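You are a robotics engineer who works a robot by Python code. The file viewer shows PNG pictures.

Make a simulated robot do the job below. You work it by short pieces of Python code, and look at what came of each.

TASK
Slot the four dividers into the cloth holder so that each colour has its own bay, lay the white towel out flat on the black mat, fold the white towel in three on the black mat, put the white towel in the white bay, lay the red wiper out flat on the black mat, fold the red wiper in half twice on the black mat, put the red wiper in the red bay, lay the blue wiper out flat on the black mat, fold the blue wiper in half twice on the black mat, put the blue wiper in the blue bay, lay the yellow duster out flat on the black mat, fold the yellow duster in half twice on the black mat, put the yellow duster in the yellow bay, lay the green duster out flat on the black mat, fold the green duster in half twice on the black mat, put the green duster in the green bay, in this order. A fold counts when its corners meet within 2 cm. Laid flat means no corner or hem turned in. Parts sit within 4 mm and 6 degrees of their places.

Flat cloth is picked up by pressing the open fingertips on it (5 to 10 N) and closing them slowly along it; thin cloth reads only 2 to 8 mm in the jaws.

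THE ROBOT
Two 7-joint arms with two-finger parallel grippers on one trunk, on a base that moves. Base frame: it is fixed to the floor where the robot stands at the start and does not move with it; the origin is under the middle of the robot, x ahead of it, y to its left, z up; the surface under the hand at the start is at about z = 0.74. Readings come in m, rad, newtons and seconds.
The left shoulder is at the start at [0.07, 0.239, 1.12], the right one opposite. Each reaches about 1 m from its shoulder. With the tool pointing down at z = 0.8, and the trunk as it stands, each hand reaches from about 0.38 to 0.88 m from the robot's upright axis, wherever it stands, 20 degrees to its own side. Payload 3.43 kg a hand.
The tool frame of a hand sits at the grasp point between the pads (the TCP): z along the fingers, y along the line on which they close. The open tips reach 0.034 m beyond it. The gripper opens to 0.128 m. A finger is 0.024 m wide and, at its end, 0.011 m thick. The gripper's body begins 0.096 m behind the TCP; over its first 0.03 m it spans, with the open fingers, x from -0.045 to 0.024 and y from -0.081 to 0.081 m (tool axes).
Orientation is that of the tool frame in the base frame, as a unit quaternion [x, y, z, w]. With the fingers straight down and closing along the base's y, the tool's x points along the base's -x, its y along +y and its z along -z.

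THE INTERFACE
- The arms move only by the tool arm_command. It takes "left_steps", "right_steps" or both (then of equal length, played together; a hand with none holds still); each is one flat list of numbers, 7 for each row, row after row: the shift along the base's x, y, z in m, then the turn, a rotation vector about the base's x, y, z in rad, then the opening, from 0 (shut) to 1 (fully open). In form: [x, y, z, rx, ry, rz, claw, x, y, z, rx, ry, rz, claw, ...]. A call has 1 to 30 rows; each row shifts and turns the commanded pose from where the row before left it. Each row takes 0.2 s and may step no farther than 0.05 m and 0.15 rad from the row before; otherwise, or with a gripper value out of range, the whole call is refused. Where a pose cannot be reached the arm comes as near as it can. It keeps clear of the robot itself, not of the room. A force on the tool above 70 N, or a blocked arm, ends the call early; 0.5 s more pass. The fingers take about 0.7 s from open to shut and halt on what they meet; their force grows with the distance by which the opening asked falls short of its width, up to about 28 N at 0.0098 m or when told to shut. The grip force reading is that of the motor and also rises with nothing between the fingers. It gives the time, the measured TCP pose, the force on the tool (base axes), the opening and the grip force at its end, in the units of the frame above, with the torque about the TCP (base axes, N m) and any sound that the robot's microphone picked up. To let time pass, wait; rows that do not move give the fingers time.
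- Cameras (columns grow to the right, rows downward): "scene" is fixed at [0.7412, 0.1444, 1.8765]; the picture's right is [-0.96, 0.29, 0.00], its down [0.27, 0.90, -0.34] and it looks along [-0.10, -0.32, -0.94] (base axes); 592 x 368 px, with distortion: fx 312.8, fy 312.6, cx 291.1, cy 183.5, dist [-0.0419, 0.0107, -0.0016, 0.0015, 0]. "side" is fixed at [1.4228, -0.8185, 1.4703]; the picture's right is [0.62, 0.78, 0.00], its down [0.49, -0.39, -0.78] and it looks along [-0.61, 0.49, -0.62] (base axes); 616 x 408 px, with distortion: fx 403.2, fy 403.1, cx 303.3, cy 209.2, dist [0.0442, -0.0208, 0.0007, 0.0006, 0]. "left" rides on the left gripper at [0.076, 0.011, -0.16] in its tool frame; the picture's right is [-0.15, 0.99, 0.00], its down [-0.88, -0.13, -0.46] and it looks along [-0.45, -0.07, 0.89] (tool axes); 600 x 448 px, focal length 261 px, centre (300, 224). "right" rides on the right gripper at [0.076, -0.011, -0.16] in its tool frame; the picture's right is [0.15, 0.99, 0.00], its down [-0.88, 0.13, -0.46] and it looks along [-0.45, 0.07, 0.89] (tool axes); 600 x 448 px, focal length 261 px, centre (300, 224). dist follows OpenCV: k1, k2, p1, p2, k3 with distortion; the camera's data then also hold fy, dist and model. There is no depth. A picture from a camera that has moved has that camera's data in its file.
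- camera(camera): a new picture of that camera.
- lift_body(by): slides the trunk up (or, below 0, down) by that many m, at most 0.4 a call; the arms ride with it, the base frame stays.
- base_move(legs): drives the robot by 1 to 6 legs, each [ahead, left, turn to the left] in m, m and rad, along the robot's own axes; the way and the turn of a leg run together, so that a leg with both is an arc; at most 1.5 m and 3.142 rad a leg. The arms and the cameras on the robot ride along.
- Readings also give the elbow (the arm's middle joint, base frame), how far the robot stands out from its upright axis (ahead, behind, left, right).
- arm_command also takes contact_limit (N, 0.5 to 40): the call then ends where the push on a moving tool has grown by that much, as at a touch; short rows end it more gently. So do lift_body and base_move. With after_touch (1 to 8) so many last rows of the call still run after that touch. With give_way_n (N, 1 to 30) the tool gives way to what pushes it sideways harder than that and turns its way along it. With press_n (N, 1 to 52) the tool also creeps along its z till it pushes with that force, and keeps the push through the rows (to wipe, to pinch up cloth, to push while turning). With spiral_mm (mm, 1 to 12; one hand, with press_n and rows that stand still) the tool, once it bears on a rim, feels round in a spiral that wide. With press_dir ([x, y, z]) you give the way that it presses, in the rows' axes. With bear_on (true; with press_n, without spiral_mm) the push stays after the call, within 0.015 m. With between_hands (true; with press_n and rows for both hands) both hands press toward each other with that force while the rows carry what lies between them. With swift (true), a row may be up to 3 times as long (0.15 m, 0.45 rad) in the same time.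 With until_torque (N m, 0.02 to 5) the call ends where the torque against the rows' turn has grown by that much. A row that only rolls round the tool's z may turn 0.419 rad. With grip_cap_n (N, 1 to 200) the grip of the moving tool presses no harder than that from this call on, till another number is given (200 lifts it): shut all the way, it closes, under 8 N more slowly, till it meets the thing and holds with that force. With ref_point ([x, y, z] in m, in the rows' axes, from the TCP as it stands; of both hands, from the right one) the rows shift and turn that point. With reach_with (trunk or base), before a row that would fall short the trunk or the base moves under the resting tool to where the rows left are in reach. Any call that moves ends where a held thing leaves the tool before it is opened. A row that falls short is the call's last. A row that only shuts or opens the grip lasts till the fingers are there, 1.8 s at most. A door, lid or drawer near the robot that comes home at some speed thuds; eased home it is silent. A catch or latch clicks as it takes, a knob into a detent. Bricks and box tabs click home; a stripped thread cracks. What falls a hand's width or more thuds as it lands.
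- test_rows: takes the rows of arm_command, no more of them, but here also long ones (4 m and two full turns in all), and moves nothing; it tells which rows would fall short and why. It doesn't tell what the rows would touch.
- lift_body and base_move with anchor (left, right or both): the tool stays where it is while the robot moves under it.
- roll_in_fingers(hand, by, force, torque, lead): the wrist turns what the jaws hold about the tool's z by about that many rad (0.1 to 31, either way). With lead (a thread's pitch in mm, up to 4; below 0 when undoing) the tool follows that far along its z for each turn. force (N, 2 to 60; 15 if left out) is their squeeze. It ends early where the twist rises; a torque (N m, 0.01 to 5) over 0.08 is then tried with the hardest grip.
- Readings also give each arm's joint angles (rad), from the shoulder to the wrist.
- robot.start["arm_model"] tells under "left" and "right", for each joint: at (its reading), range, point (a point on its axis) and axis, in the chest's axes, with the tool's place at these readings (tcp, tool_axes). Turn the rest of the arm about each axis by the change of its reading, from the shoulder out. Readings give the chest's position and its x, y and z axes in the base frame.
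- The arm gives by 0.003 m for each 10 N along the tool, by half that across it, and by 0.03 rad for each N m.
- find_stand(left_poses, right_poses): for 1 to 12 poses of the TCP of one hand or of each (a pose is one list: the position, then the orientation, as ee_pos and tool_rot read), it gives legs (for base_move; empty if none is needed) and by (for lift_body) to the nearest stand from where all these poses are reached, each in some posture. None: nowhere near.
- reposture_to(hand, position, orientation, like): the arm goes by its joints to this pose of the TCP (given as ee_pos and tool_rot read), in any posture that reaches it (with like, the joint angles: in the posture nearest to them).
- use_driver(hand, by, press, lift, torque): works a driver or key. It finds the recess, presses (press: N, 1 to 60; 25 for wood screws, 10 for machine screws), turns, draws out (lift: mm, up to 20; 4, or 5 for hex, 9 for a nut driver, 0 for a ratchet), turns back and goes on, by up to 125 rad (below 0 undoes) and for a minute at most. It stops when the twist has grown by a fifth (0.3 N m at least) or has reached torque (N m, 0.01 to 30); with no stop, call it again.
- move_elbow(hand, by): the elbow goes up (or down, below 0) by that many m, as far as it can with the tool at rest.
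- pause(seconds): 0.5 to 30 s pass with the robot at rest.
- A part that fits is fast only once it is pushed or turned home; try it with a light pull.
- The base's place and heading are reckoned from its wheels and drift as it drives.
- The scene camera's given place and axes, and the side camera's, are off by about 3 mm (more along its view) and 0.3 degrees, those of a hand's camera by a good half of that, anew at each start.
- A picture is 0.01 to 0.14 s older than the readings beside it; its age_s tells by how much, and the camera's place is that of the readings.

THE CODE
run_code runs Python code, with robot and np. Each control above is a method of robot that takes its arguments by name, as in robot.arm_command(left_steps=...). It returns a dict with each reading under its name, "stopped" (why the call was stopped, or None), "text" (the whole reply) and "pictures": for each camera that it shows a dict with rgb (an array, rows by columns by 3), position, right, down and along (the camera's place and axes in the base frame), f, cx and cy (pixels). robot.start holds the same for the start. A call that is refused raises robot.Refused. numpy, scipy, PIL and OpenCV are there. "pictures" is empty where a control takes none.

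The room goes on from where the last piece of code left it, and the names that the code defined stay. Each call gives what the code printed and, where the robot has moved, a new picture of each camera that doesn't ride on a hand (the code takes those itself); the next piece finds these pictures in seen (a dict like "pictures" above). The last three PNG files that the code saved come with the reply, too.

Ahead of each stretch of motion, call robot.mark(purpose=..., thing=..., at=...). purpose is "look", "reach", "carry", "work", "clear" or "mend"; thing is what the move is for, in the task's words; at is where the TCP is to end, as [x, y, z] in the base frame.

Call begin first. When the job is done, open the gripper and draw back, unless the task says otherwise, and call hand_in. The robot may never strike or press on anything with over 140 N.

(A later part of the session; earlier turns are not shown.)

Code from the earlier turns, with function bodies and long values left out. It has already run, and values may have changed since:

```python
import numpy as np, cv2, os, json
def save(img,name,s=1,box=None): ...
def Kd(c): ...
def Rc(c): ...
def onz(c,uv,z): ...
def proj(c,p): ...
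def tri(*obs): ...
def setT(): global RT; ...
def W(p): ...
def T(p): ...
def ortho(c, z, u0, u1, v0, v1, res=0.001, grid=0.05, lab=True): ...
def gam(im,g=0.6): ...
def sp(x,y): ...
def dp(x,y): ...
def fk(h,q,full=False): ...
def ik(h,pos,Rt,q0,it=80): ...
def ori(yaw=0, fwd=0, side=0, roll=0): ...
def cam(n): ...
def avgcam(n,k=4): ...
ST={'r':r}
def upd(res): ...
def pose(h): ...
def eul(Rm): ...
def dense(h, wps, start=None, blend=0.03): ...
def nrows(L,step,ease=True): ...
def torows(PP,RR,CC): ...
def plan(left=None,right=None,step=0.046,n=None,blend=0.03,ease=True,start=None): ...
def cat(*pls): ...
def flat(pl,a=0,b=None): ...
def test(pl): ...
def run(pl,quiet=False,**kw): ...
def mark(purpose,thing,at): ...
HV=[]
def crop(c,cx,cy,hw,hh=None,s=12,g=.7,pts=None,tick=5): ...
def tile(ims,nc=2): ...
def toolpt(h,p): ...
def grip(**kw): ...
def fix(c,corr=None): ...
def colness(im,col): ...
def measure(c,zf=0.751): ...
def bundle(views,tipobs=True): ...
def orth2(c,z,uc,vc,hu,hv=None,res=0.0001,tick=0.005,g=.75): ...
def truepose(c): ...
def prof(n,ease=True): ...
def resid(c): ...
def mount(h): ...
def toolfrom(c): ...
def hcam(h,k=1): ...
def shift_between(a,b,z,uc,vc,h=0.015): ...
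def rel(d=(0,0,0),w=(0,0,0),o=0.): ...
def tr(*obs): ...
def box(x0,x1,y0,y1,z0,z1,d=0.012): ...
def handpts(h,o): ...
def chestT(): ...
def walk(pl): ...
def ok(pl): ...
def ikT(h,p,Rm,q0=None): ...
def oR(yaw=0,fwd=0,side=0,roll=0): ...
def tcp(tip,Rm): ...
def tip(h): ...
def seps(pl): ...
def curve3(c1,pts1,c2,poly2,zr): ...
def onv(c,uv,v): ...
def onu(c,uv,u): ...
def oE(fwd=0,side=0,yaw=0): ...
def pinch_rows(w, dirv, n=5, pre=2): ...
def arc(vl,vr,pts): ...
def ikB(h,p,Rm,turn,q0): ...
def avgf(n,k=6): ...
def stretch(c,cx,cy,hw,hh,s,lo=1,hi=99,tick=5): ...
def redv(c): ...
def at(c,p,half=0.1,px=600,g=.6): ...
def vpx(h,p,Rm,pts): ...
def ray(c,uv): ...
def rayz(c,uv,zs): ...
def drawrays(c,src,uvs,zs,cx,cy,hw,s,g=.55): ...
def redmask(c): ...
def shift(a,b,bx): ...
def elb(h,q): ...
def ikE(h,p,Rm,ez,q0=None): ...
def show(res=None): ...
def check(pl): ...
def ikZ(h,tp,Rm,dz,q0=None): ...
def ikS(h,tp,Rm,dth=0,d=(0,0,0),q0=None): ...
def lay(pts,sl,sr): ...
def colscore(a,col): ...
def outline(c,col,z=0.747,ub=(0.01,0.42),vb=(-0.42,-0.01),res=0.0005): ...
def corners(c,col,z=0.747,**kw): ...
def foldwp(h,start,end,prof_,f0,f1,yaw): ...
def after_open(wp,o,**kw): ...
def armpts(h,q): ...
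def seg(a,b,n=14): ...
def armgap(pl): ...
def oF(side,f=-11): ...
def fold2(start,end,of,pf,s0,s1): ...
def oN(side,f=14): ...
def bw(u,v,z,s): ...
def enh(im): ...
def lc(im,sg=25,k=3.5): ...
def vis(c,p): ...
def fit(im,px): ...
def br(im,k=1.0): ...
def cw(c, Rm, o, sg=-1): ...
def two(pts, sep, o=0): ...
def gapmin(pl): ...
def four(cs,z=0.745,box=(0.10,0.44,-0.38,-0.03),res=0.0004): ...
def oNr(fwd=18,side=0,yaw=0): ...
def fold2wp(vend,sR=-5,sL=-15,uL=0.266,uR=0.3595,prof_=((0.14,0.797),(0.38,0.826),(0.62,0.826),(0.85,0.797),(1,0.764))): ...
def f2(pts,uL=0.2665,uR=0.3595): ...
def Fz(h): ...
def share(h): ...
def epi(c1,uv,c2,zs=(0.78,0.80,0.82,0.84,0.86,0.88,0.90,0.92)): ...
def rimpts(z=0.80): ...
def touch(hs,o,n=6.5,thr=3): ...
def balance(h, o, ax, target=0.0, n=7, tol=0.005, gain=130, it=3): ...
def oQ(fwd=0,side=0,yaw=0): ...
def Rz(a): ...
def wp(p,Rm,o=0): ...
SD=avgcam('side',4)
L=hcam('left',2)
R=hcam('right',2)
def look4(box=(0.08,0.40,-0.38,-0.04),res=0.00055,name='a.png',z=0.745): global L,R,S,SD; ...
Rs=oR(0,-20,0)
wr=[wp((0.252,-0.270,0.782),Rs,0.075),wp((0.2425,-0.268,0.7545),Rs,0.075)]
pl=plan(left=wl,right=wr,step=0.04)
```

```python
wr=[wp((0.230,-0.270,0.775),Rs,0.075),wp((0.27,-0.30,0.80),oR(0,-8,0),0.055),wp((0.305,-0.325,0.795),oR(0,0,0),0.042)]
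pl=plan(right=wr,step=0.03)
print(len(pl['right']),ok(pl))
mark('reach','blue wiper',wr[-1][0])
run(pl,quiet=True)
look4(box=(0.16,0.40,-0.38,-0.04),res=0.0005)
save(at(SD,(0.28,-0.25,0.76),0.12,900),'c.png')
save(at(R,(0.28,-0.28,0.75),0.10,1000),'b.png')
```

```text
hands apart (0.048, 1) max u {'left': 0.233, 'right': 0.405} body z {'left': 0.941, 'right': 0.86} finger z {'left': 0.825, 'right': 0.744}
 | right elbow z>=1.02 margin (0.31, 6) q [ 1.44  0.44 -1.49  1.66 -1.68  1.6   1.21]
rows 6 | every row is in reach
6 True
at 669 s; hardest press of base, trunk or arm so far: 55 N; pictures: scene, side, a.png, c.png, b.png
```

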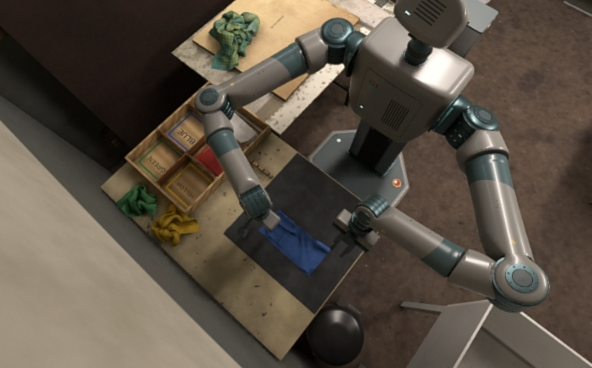

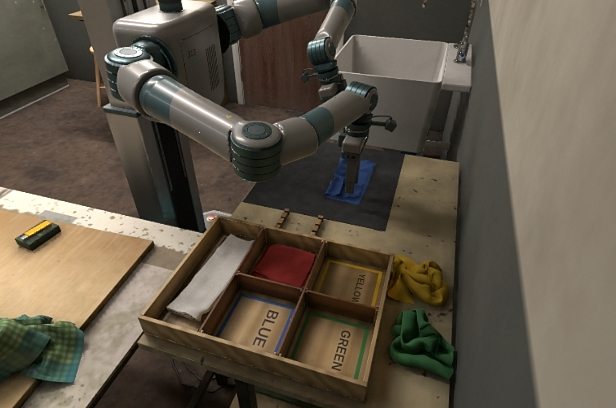

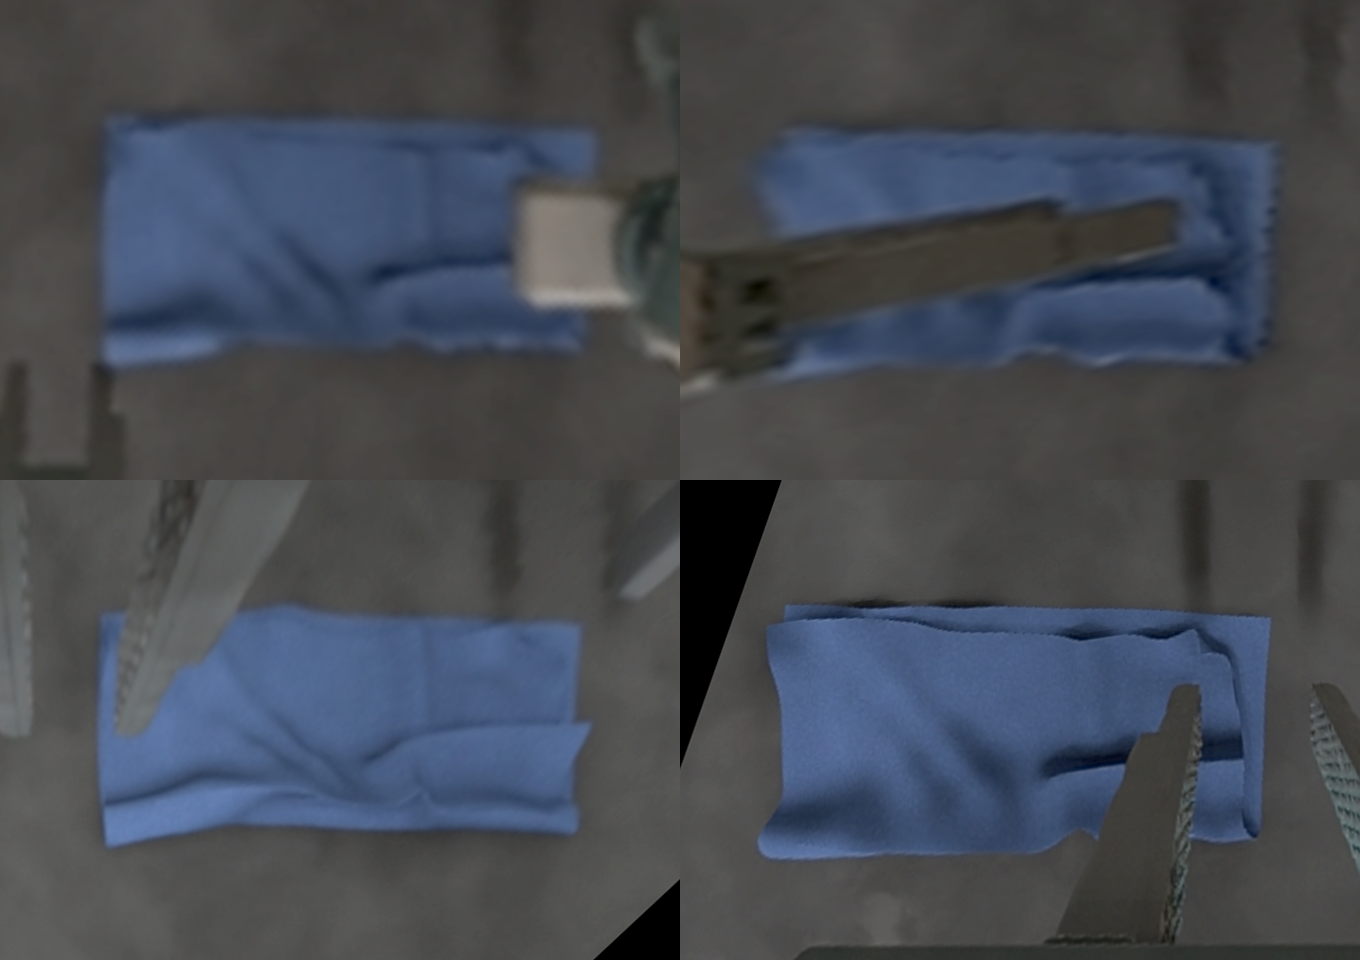

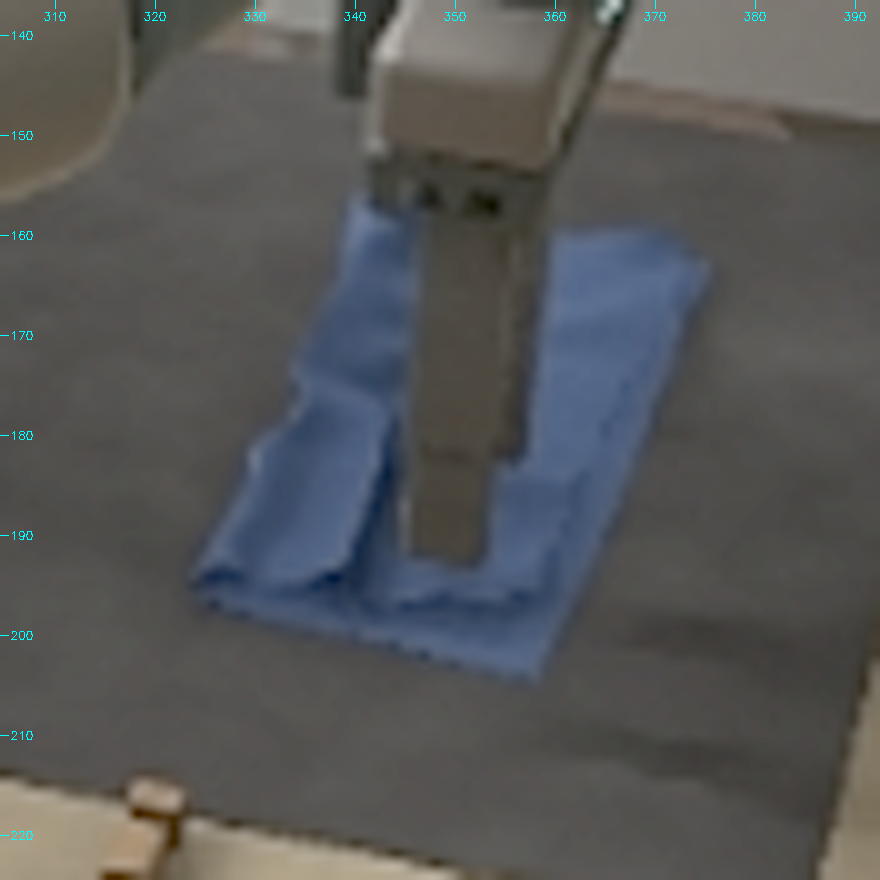

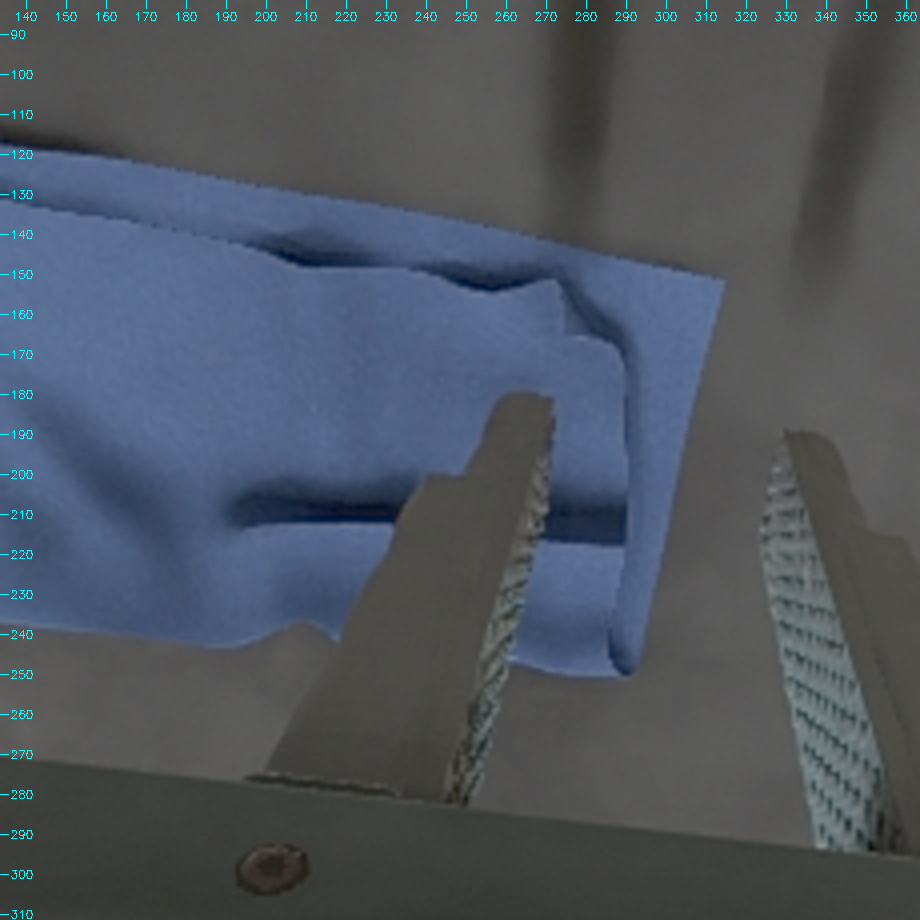

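```python
Rp_=[c for c in HV if c['h']=='right'][-2]
print(T(Rp_['position']),T(R['position']))
a=crop(Rp_,380,92,32,s=11,g=.6); b=crop(R,278,160,22,s=16,g=.6)
from PIL import ImageOps
def stretch(a):
    a=a.astype(float); lo,hi=np.percentile(a[30:,30:],[1,99.5]); return np.clip((a-lo)/(hi-lo)*255,0,255).astype(np.uint8)
save(np.hstack([stretch(a),stretch(b)]),'a.png')
save(stretch(at(L,(0.31,-0.31,0.75),0.04,800)),'b.png')
```

```text
[ 0.3661 -0.2559  0.9045] [ 0.3808 -0.3135  0.9862]
at 669 s; hardest press of base, trunk or arm so far: 55 N; pictures: a.png, b.png
```

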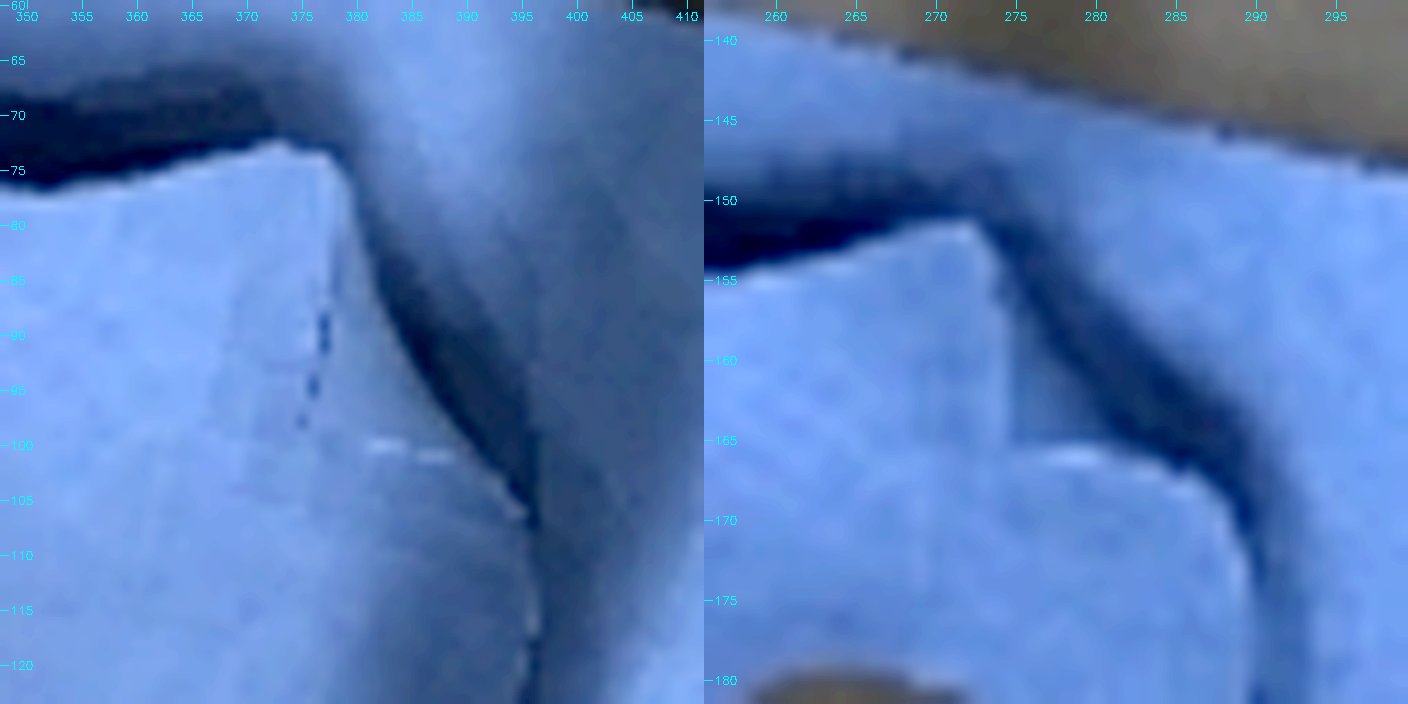

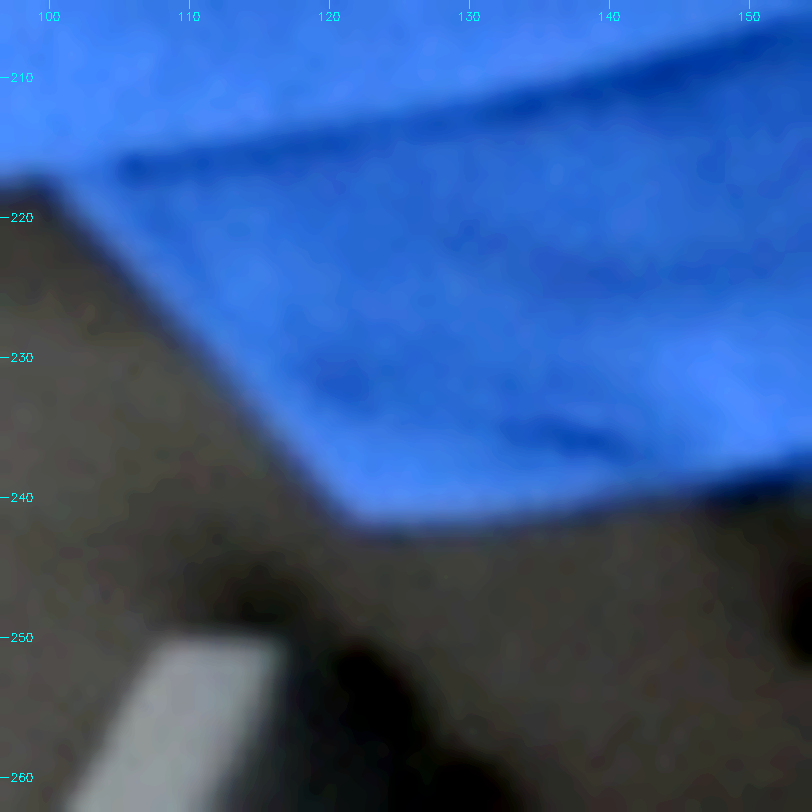

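```python
print('tip',tr((Rp_,(375,99.5)),(R,(274.3,166))))
print('far end',tr((Rp_,(377.5,74)),(R,(272.5,151.5))))
print('side end',tr((Rp_,(395.5,107)),(R,(288.5,168.5))))
print('FR',tr((Rp_,(447.5,70)),(R,(314.5,151.3))))
R2=hcam('right',8); SD2=avgcam('side',12)
save(np.hstack([stretch(crop(R2,278,160,22,s=16,g=.6)),stretch(crop(SD2,352,196,11,s=32,g=.6))]),'a.png')
Rr_=[c for c in HV if c['h']=='right']
for c in Rr_[-6:]: print(T(c['position']).round(3))
c=Rr_[-5]; save(stretch(crop(c,318,150,22,s=16,g=.6)),'b.png')
```

```text
tip (array([ 0.313 , -0.3001,  0.75  ]), [2.0, 1.09])
far end (array([ 0.3255, -0.2971,  0.7487]), [2.29, 1.17])
side end (array([ 0.3119, -0.3131,  0.7503]), [3.7, 2.03])
FR (array([ 0.331 , -0.335 ,  0.7432]), [0.56, 0.28])
[ 0.405 -0.306  0.945]
[ 0.375 -0.284  0.994]
[ 0.381 -0.256  0.904]
[ 0.366 -0.256  0.904]
[ 0.381 -0.314  0.986]
[ 0.381 -0.314  0.986]
at 669 s; hardest press of base, trunk or arm so far: 55 N; pictures: a.png, b.png
```

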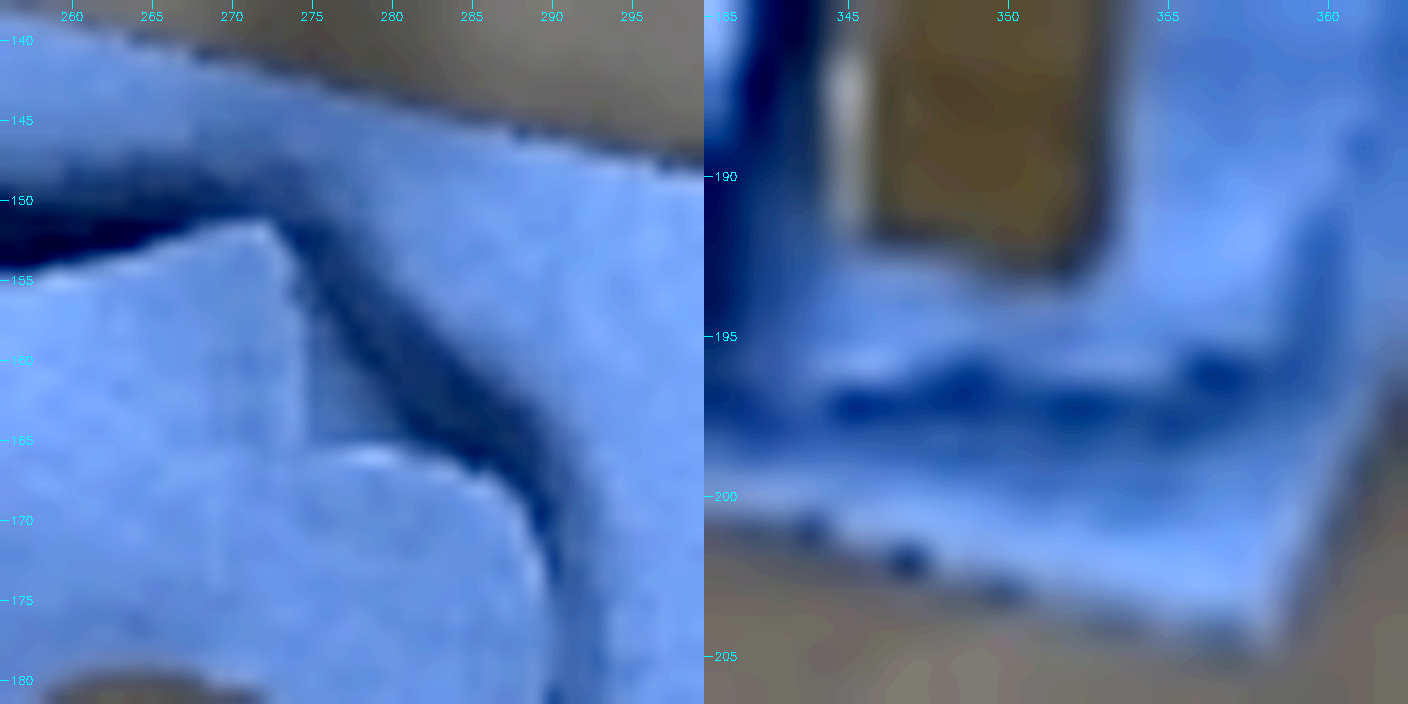

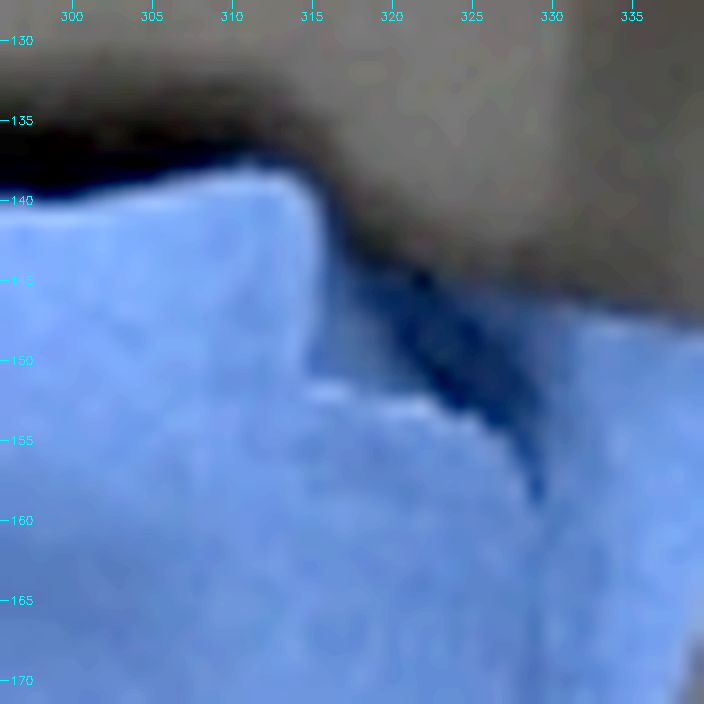

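```python
save(np.vstack([np.hstack([crop(HV[i],300,195,60,45,s=5) for i in (243,245)]),np.hstack([crop(HV[i],300,195,60,45,s=5) for i in (246,247)])]),'a.png')
for i,c in enumerate(HV):
    if c['h']=='right' and 225<i<252:
        p,Rm=c['tool']; t=p+0.034*Rm[:,2]; print(i,t.round(4),Rm[:,2].round(3),round(c['open'],4))
save(np.hstack([ortho(fix(HV[i]),0.745,0.22,0.40,-0.37,-0.22,0.0003,0.02) for i in (243,245)]),'b.png')
```

```text
227 [ 0.3118 -0.0808  0.7716] [ 0.004 -0.058 -0.998] 0.0273
229 [ 0.3079 -0.2985  0.7735] [-0.     0.052 -0.999] 0.0221
230 [ 0.3149 -0.3012  0.7429] [-0.006  0.06  -0.998] 0.0221
231 [ 0.3139 -0.2922  0.7443] [-0.008  0.058 -0.998] 0.0037
232 [ 0.3133 -0.2892  0.7626] [-0.003  0.063 -0.998] 0.0012
233 [ 0.3564 -0.2946  0.7777] [-0.005  0.041 -0.999] 0.0263
235 [ 0.3586 -0.2967  0.7428] [-0.005  0.043 -0.999] 0.0254
237 [ 0.3583 -0.2934  0.7431] [-0.004  0.043 -0.999] 0.0304
239 [ 0.3583 -0.2966  0.745 ] [ 0.008  0.048 -0.999] 0.0019
241 [ 0.3584 -0.297   0.7602] [ 0.006  0.043 -0.999] 0.0021
244 [ 0.3584 -0.297   0.7602] [ 0.006  0.043 -0.999] 0.0021
248 [ 0.3584 -0.297   0.7601] [ 0.006  0.043 -0.999] 0.0021
250 [ 0.359  -0.0776  0.7621] [ 0.    -0.103 -0.995] 0.0021
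251 [ 0.359  -0.0776  0.7621] [ 0.    -0.103 -0.995] 0.0021
at 669 s; hardest press of base, trunk or arm so far: 55 N; pictures: a.png, b.png
```

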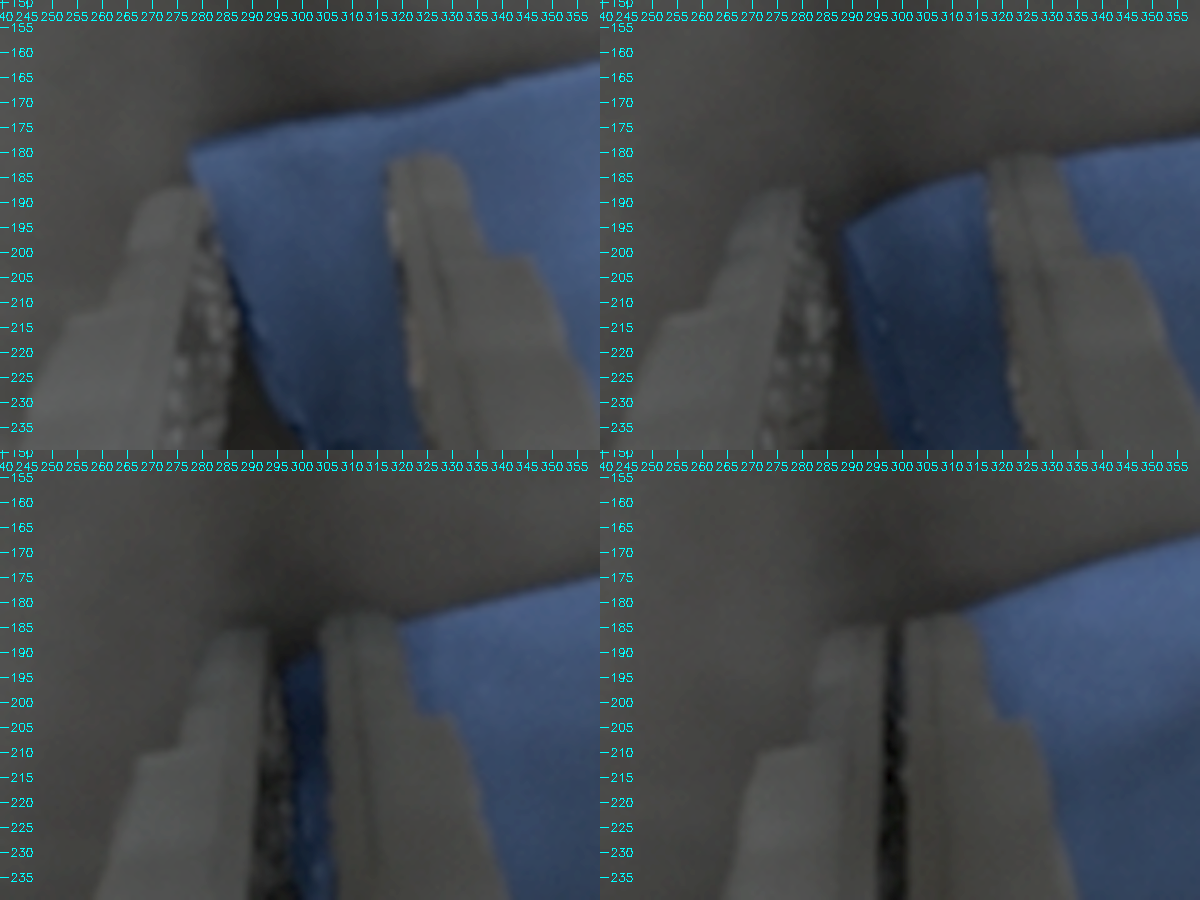

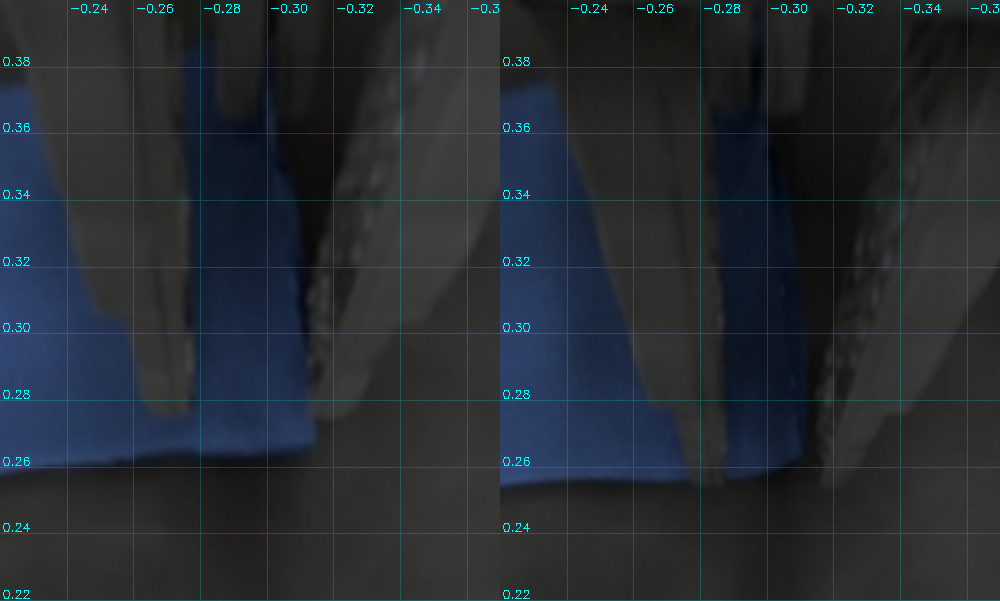

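```python
Rl=oNr(26,2.3)
wl=[wp((0.215,-0.25,0.815),Rl,0.030),wp((0.225,-0.314,0.782),Rl,0.030),wp((0.2335,-0.318,0.7565),Rl,0.030)]
wr=[wp((0.303,-0.319,0.772),oR(0,0,0.8),0.042)]
pl=plan(left=wl,right=wr,step=0.04,blend=0.02)
print(len(pl['left']),ok(pl),gapmin(pl),armgap(pl).min())
```

```text
hands apart (0.041, 9) max u {'left': 0.245, 'right': 0.404} body z {'left': 0.857, 'right': 0.901} finger z {'left': 0.75, 'right': 0.771}
 | left elbow z>=1.13 margin (0.2, 4) q [ 1.66 -0.   -1.97  1.92  1.1  -1.39  2.05] | right elbow z>=1.04 margin (0.4, 6) q [ 1.41  0.44 -1.5   1.66 -1.71  1.57  1.21]
rows 9 | every row is in reach
9 True 0.0410641681128293 0.145
at 669 s; hardest press of base, trunk or arm so far: 55 N; pictures: scene, side
```

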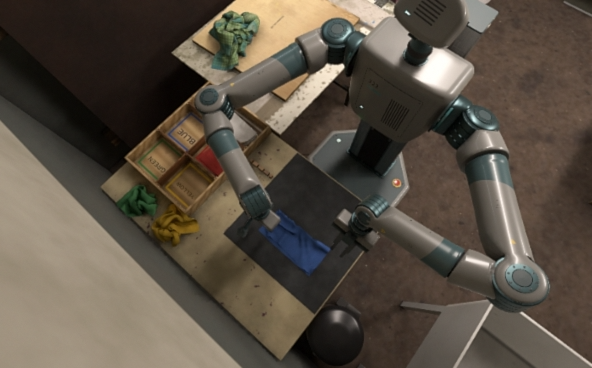

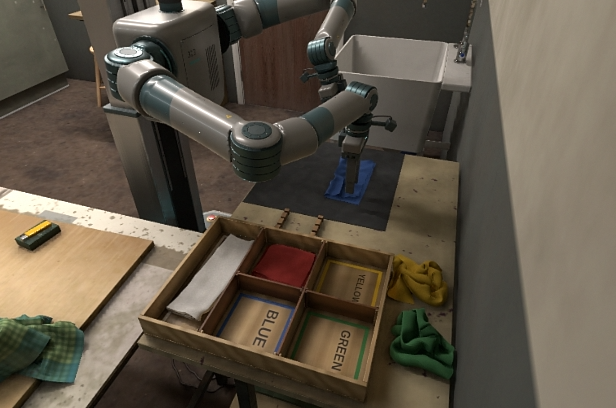

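```python
mark('reach','blue wiper',wl[-1][0])
run(pl,quiet=True)
print(tip('left'),tip('right'),ST['r']['stopped'])
look4(box=(0.19,0.36,-0.38,-0.20),res=0.0003)
```

```text
[ 0.2325 -0.3178  0.7568] [ 0.3037 -0.3201  0.7696] None
at 672 s; hardest press of base, trunk or arm so far: 55 N; pictures: scene, side, a.png
```

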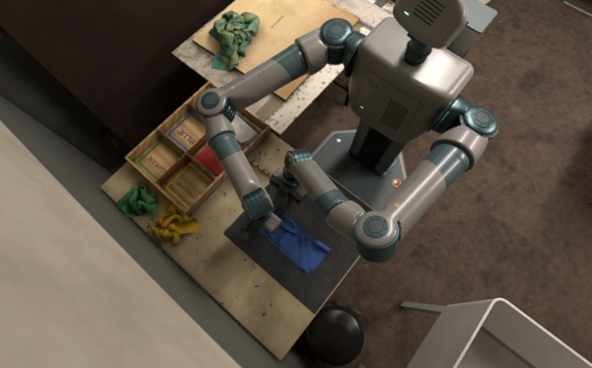

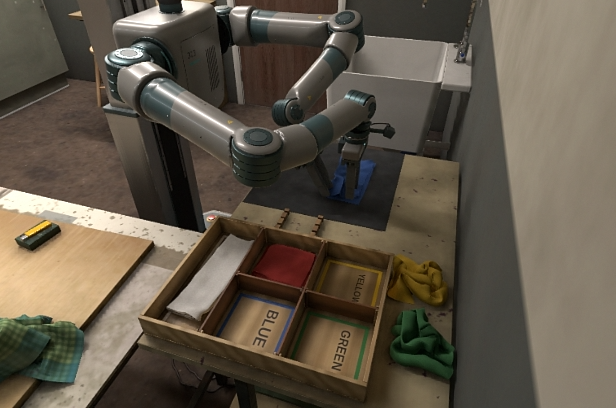

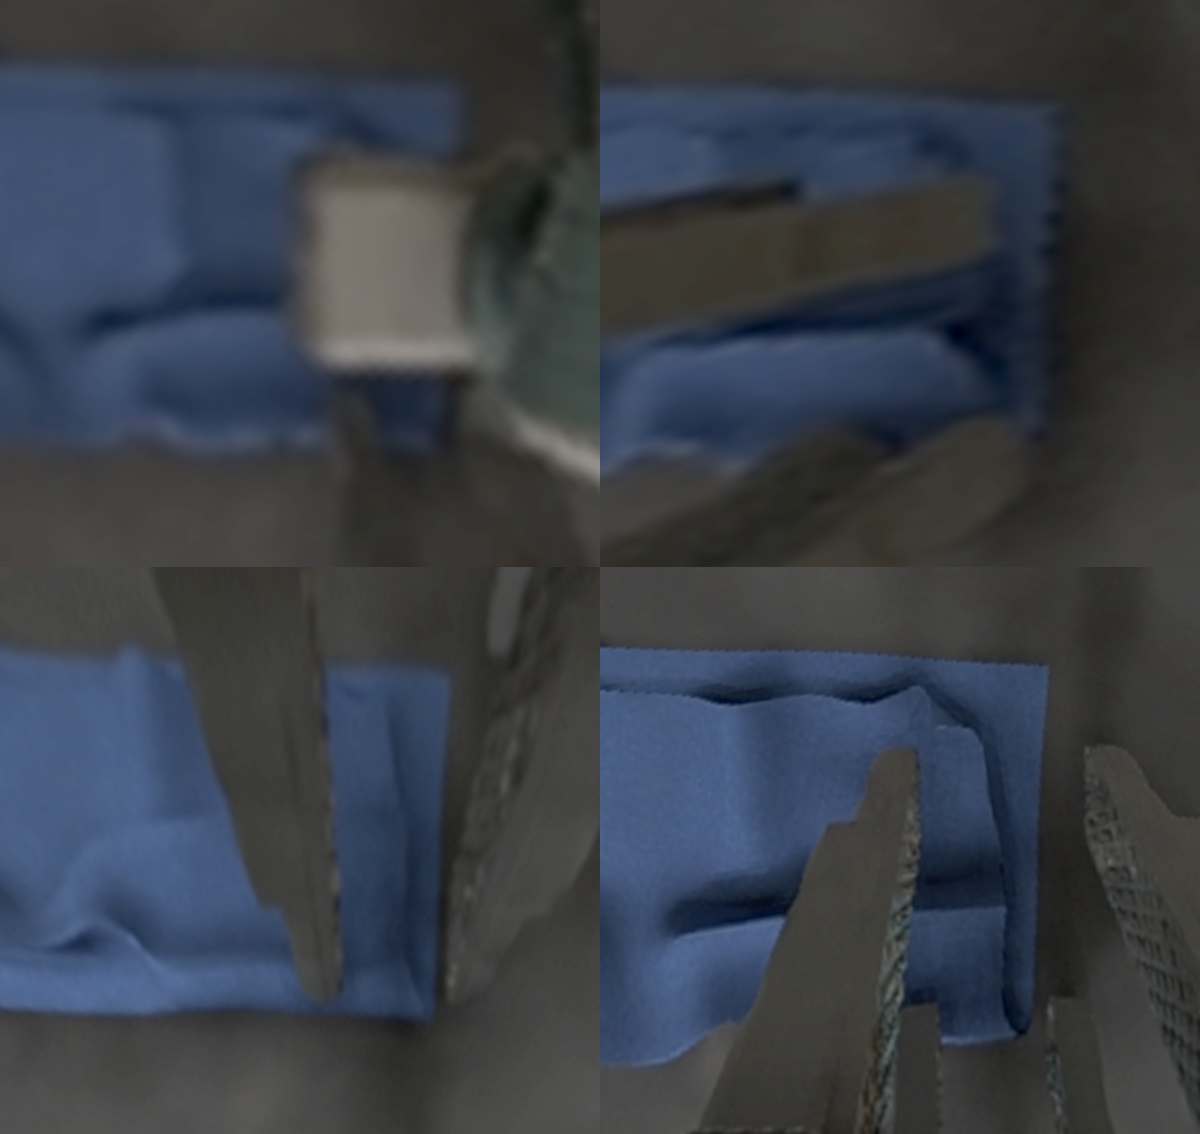

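```python
mark('work','blue wiper',pose('left')[0]+[0.003,0,-0.009])
run({'left':[rel((0.003,0,-0.004),o=0.030)]},quiet=True)
touch(['left'],0.030,n=6)
rows=[rel(o=x) for x in np.linspace(0.030,0.004,7)[1:]]+[rel(o=0)]*2
run({'left':rows},quiet=True,press_n=6,press_dir=[0,0,-1])
print(ST['r']['left_opening'],tip('left'),share('left'))
look4(box=(0.19,0.36,-0.38,-0.20),res=0.0003)
```

```text
left {'F': array([0.2, 0.2, 4.1]), 'du': np.float64(-0.0086), 'dv': np.float64(-0.0083)} [ 0.2362 -0.3181  0.7478]
0.0037 [ 0.236  -0.3181  0.7481] {'F': array([-1. ,  0.4,  7.2]), 'du': np.float64(-0.0067), 'dv': np.float64(0.0024)}
at 680 s; hardest press of base, trunk or arm so far: 55 N; pictures: scene, side, a.png
```

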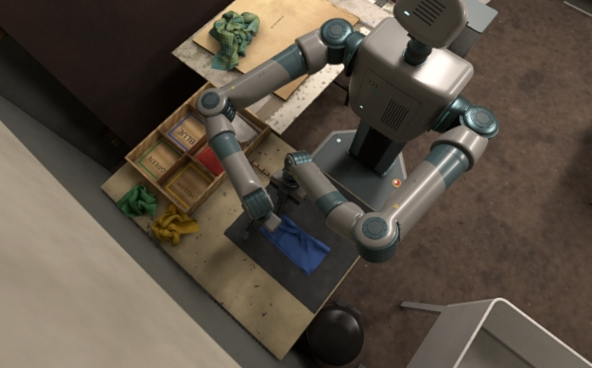

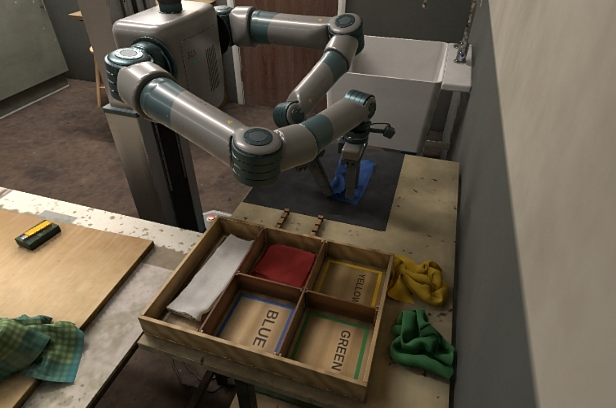

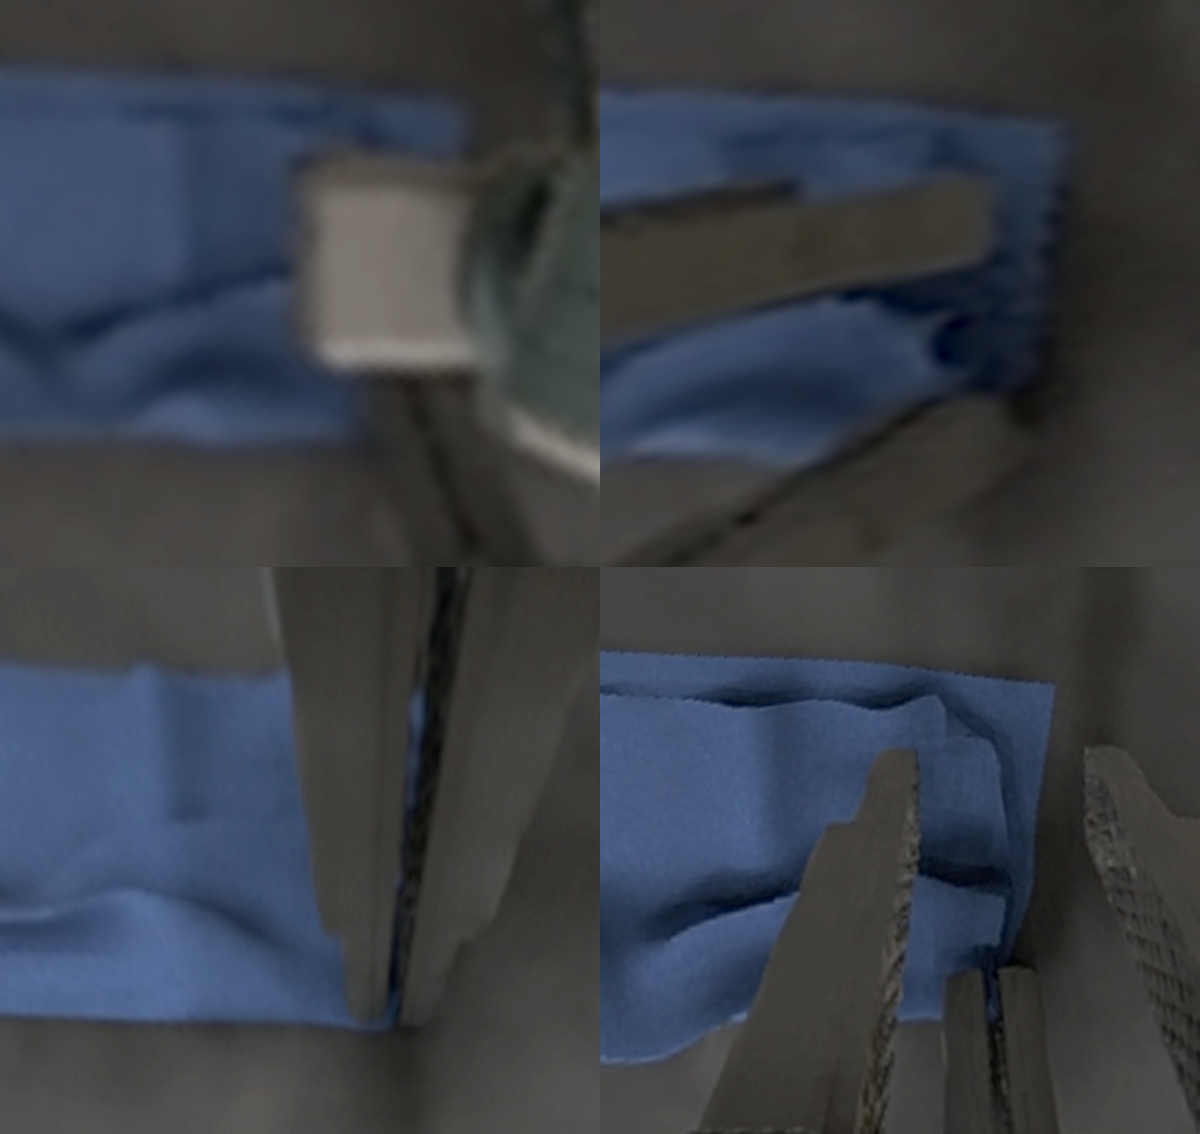

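```python
wr=[wp((0.297,-0.3205,0.7505),oR(0,0,0.6),0.041)]
pl=plan(right=wr,n=3)
print(ok(pl))
mark('reach','blue wiper',wr[-1][0])
run(pl,quiet=True)
touch(['right'],0.041,n=3.5,thr=2)
R=hcam('right',2); SD=avgcam('side',4)
save(np.hstack([crop(R,300,190,70,s=5),cv2.resize(at(SD,(0.29,-0.31,0.755),0.06,700),(700,700))]),'a.png')
```

```text
hands apart (0.031, 3) max u {'left': 0.247, 'right': 0.403} body z {'left': 0.849, 'right': 0.88} finger z {'left': 0.742, 'right': 0.75}
 | right elbow z>=1.03 margin (0.44, 6) q [ 1.38  0.44 -1.52  1.67 -1.74  1.55  1.22]
rows 3 | every row is in reach
True
right {'F': array([1. , 0.1, 4.2]), 'du': np.float64(-0.0043), 'dv': np.float64(0.0307)} [ 0.2977 -0.3206  0.7436]
at 685 s; hardest press of base, trunk or arm so far: 55 N; pictures: scene, side, a.png
```

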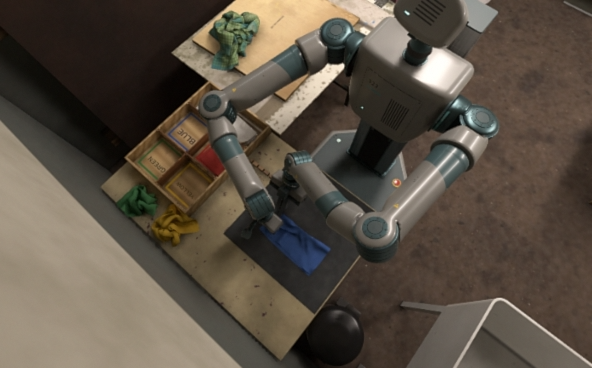

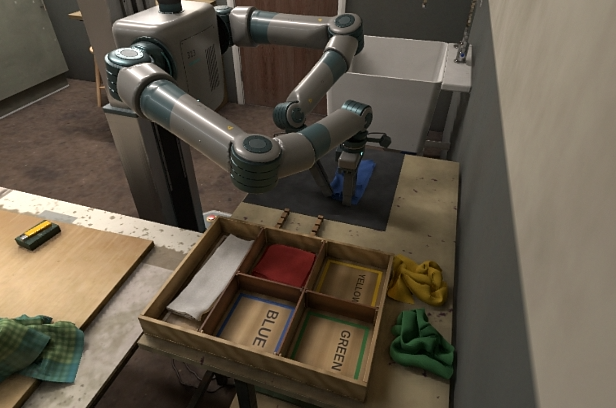

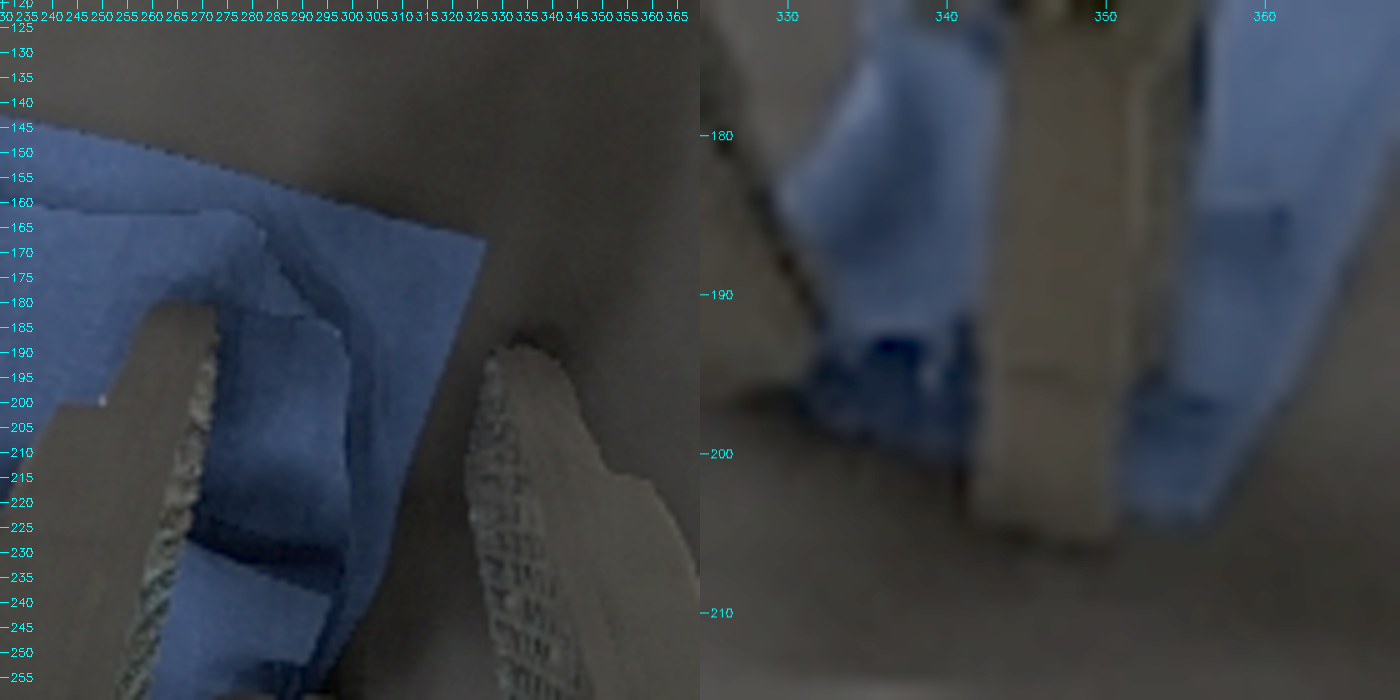

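```python
mark('work','blue wiper',pose('right')[0]+[0.005,-0.006,0])
run({'right':[rel((0.005/3,-0.002,0),o=x) for x in (0.037,0.033,0.029)]+[rel(o=0.029)]},quiet=True,press_n=3.5,press_dir=[0,0,-1])
print(ST['r']['right_opening'],tip('right'),share('right'))
look4(box=(0.16,0.40,-0.38,-0.04),res=0.0005,name='b.png')
save(np.hstack([crop(R,300,190,70,s=5),cv2.resize(at(SD,(0.29,-0.31,0.755),0.06,700),(700,700))]),'a.png')
```

```text
0.0299 [ 0.3032 -0.3256  0.7437] {'F': array([-1.8,  0.9,  3.8]), 'du': np.float64(0.0128), 'dv': np.float64(0.0099)}
at 686 s; hardest press of base, trunk or arm so far: 55 N; pictures: scene, side, b.png, a.png
```

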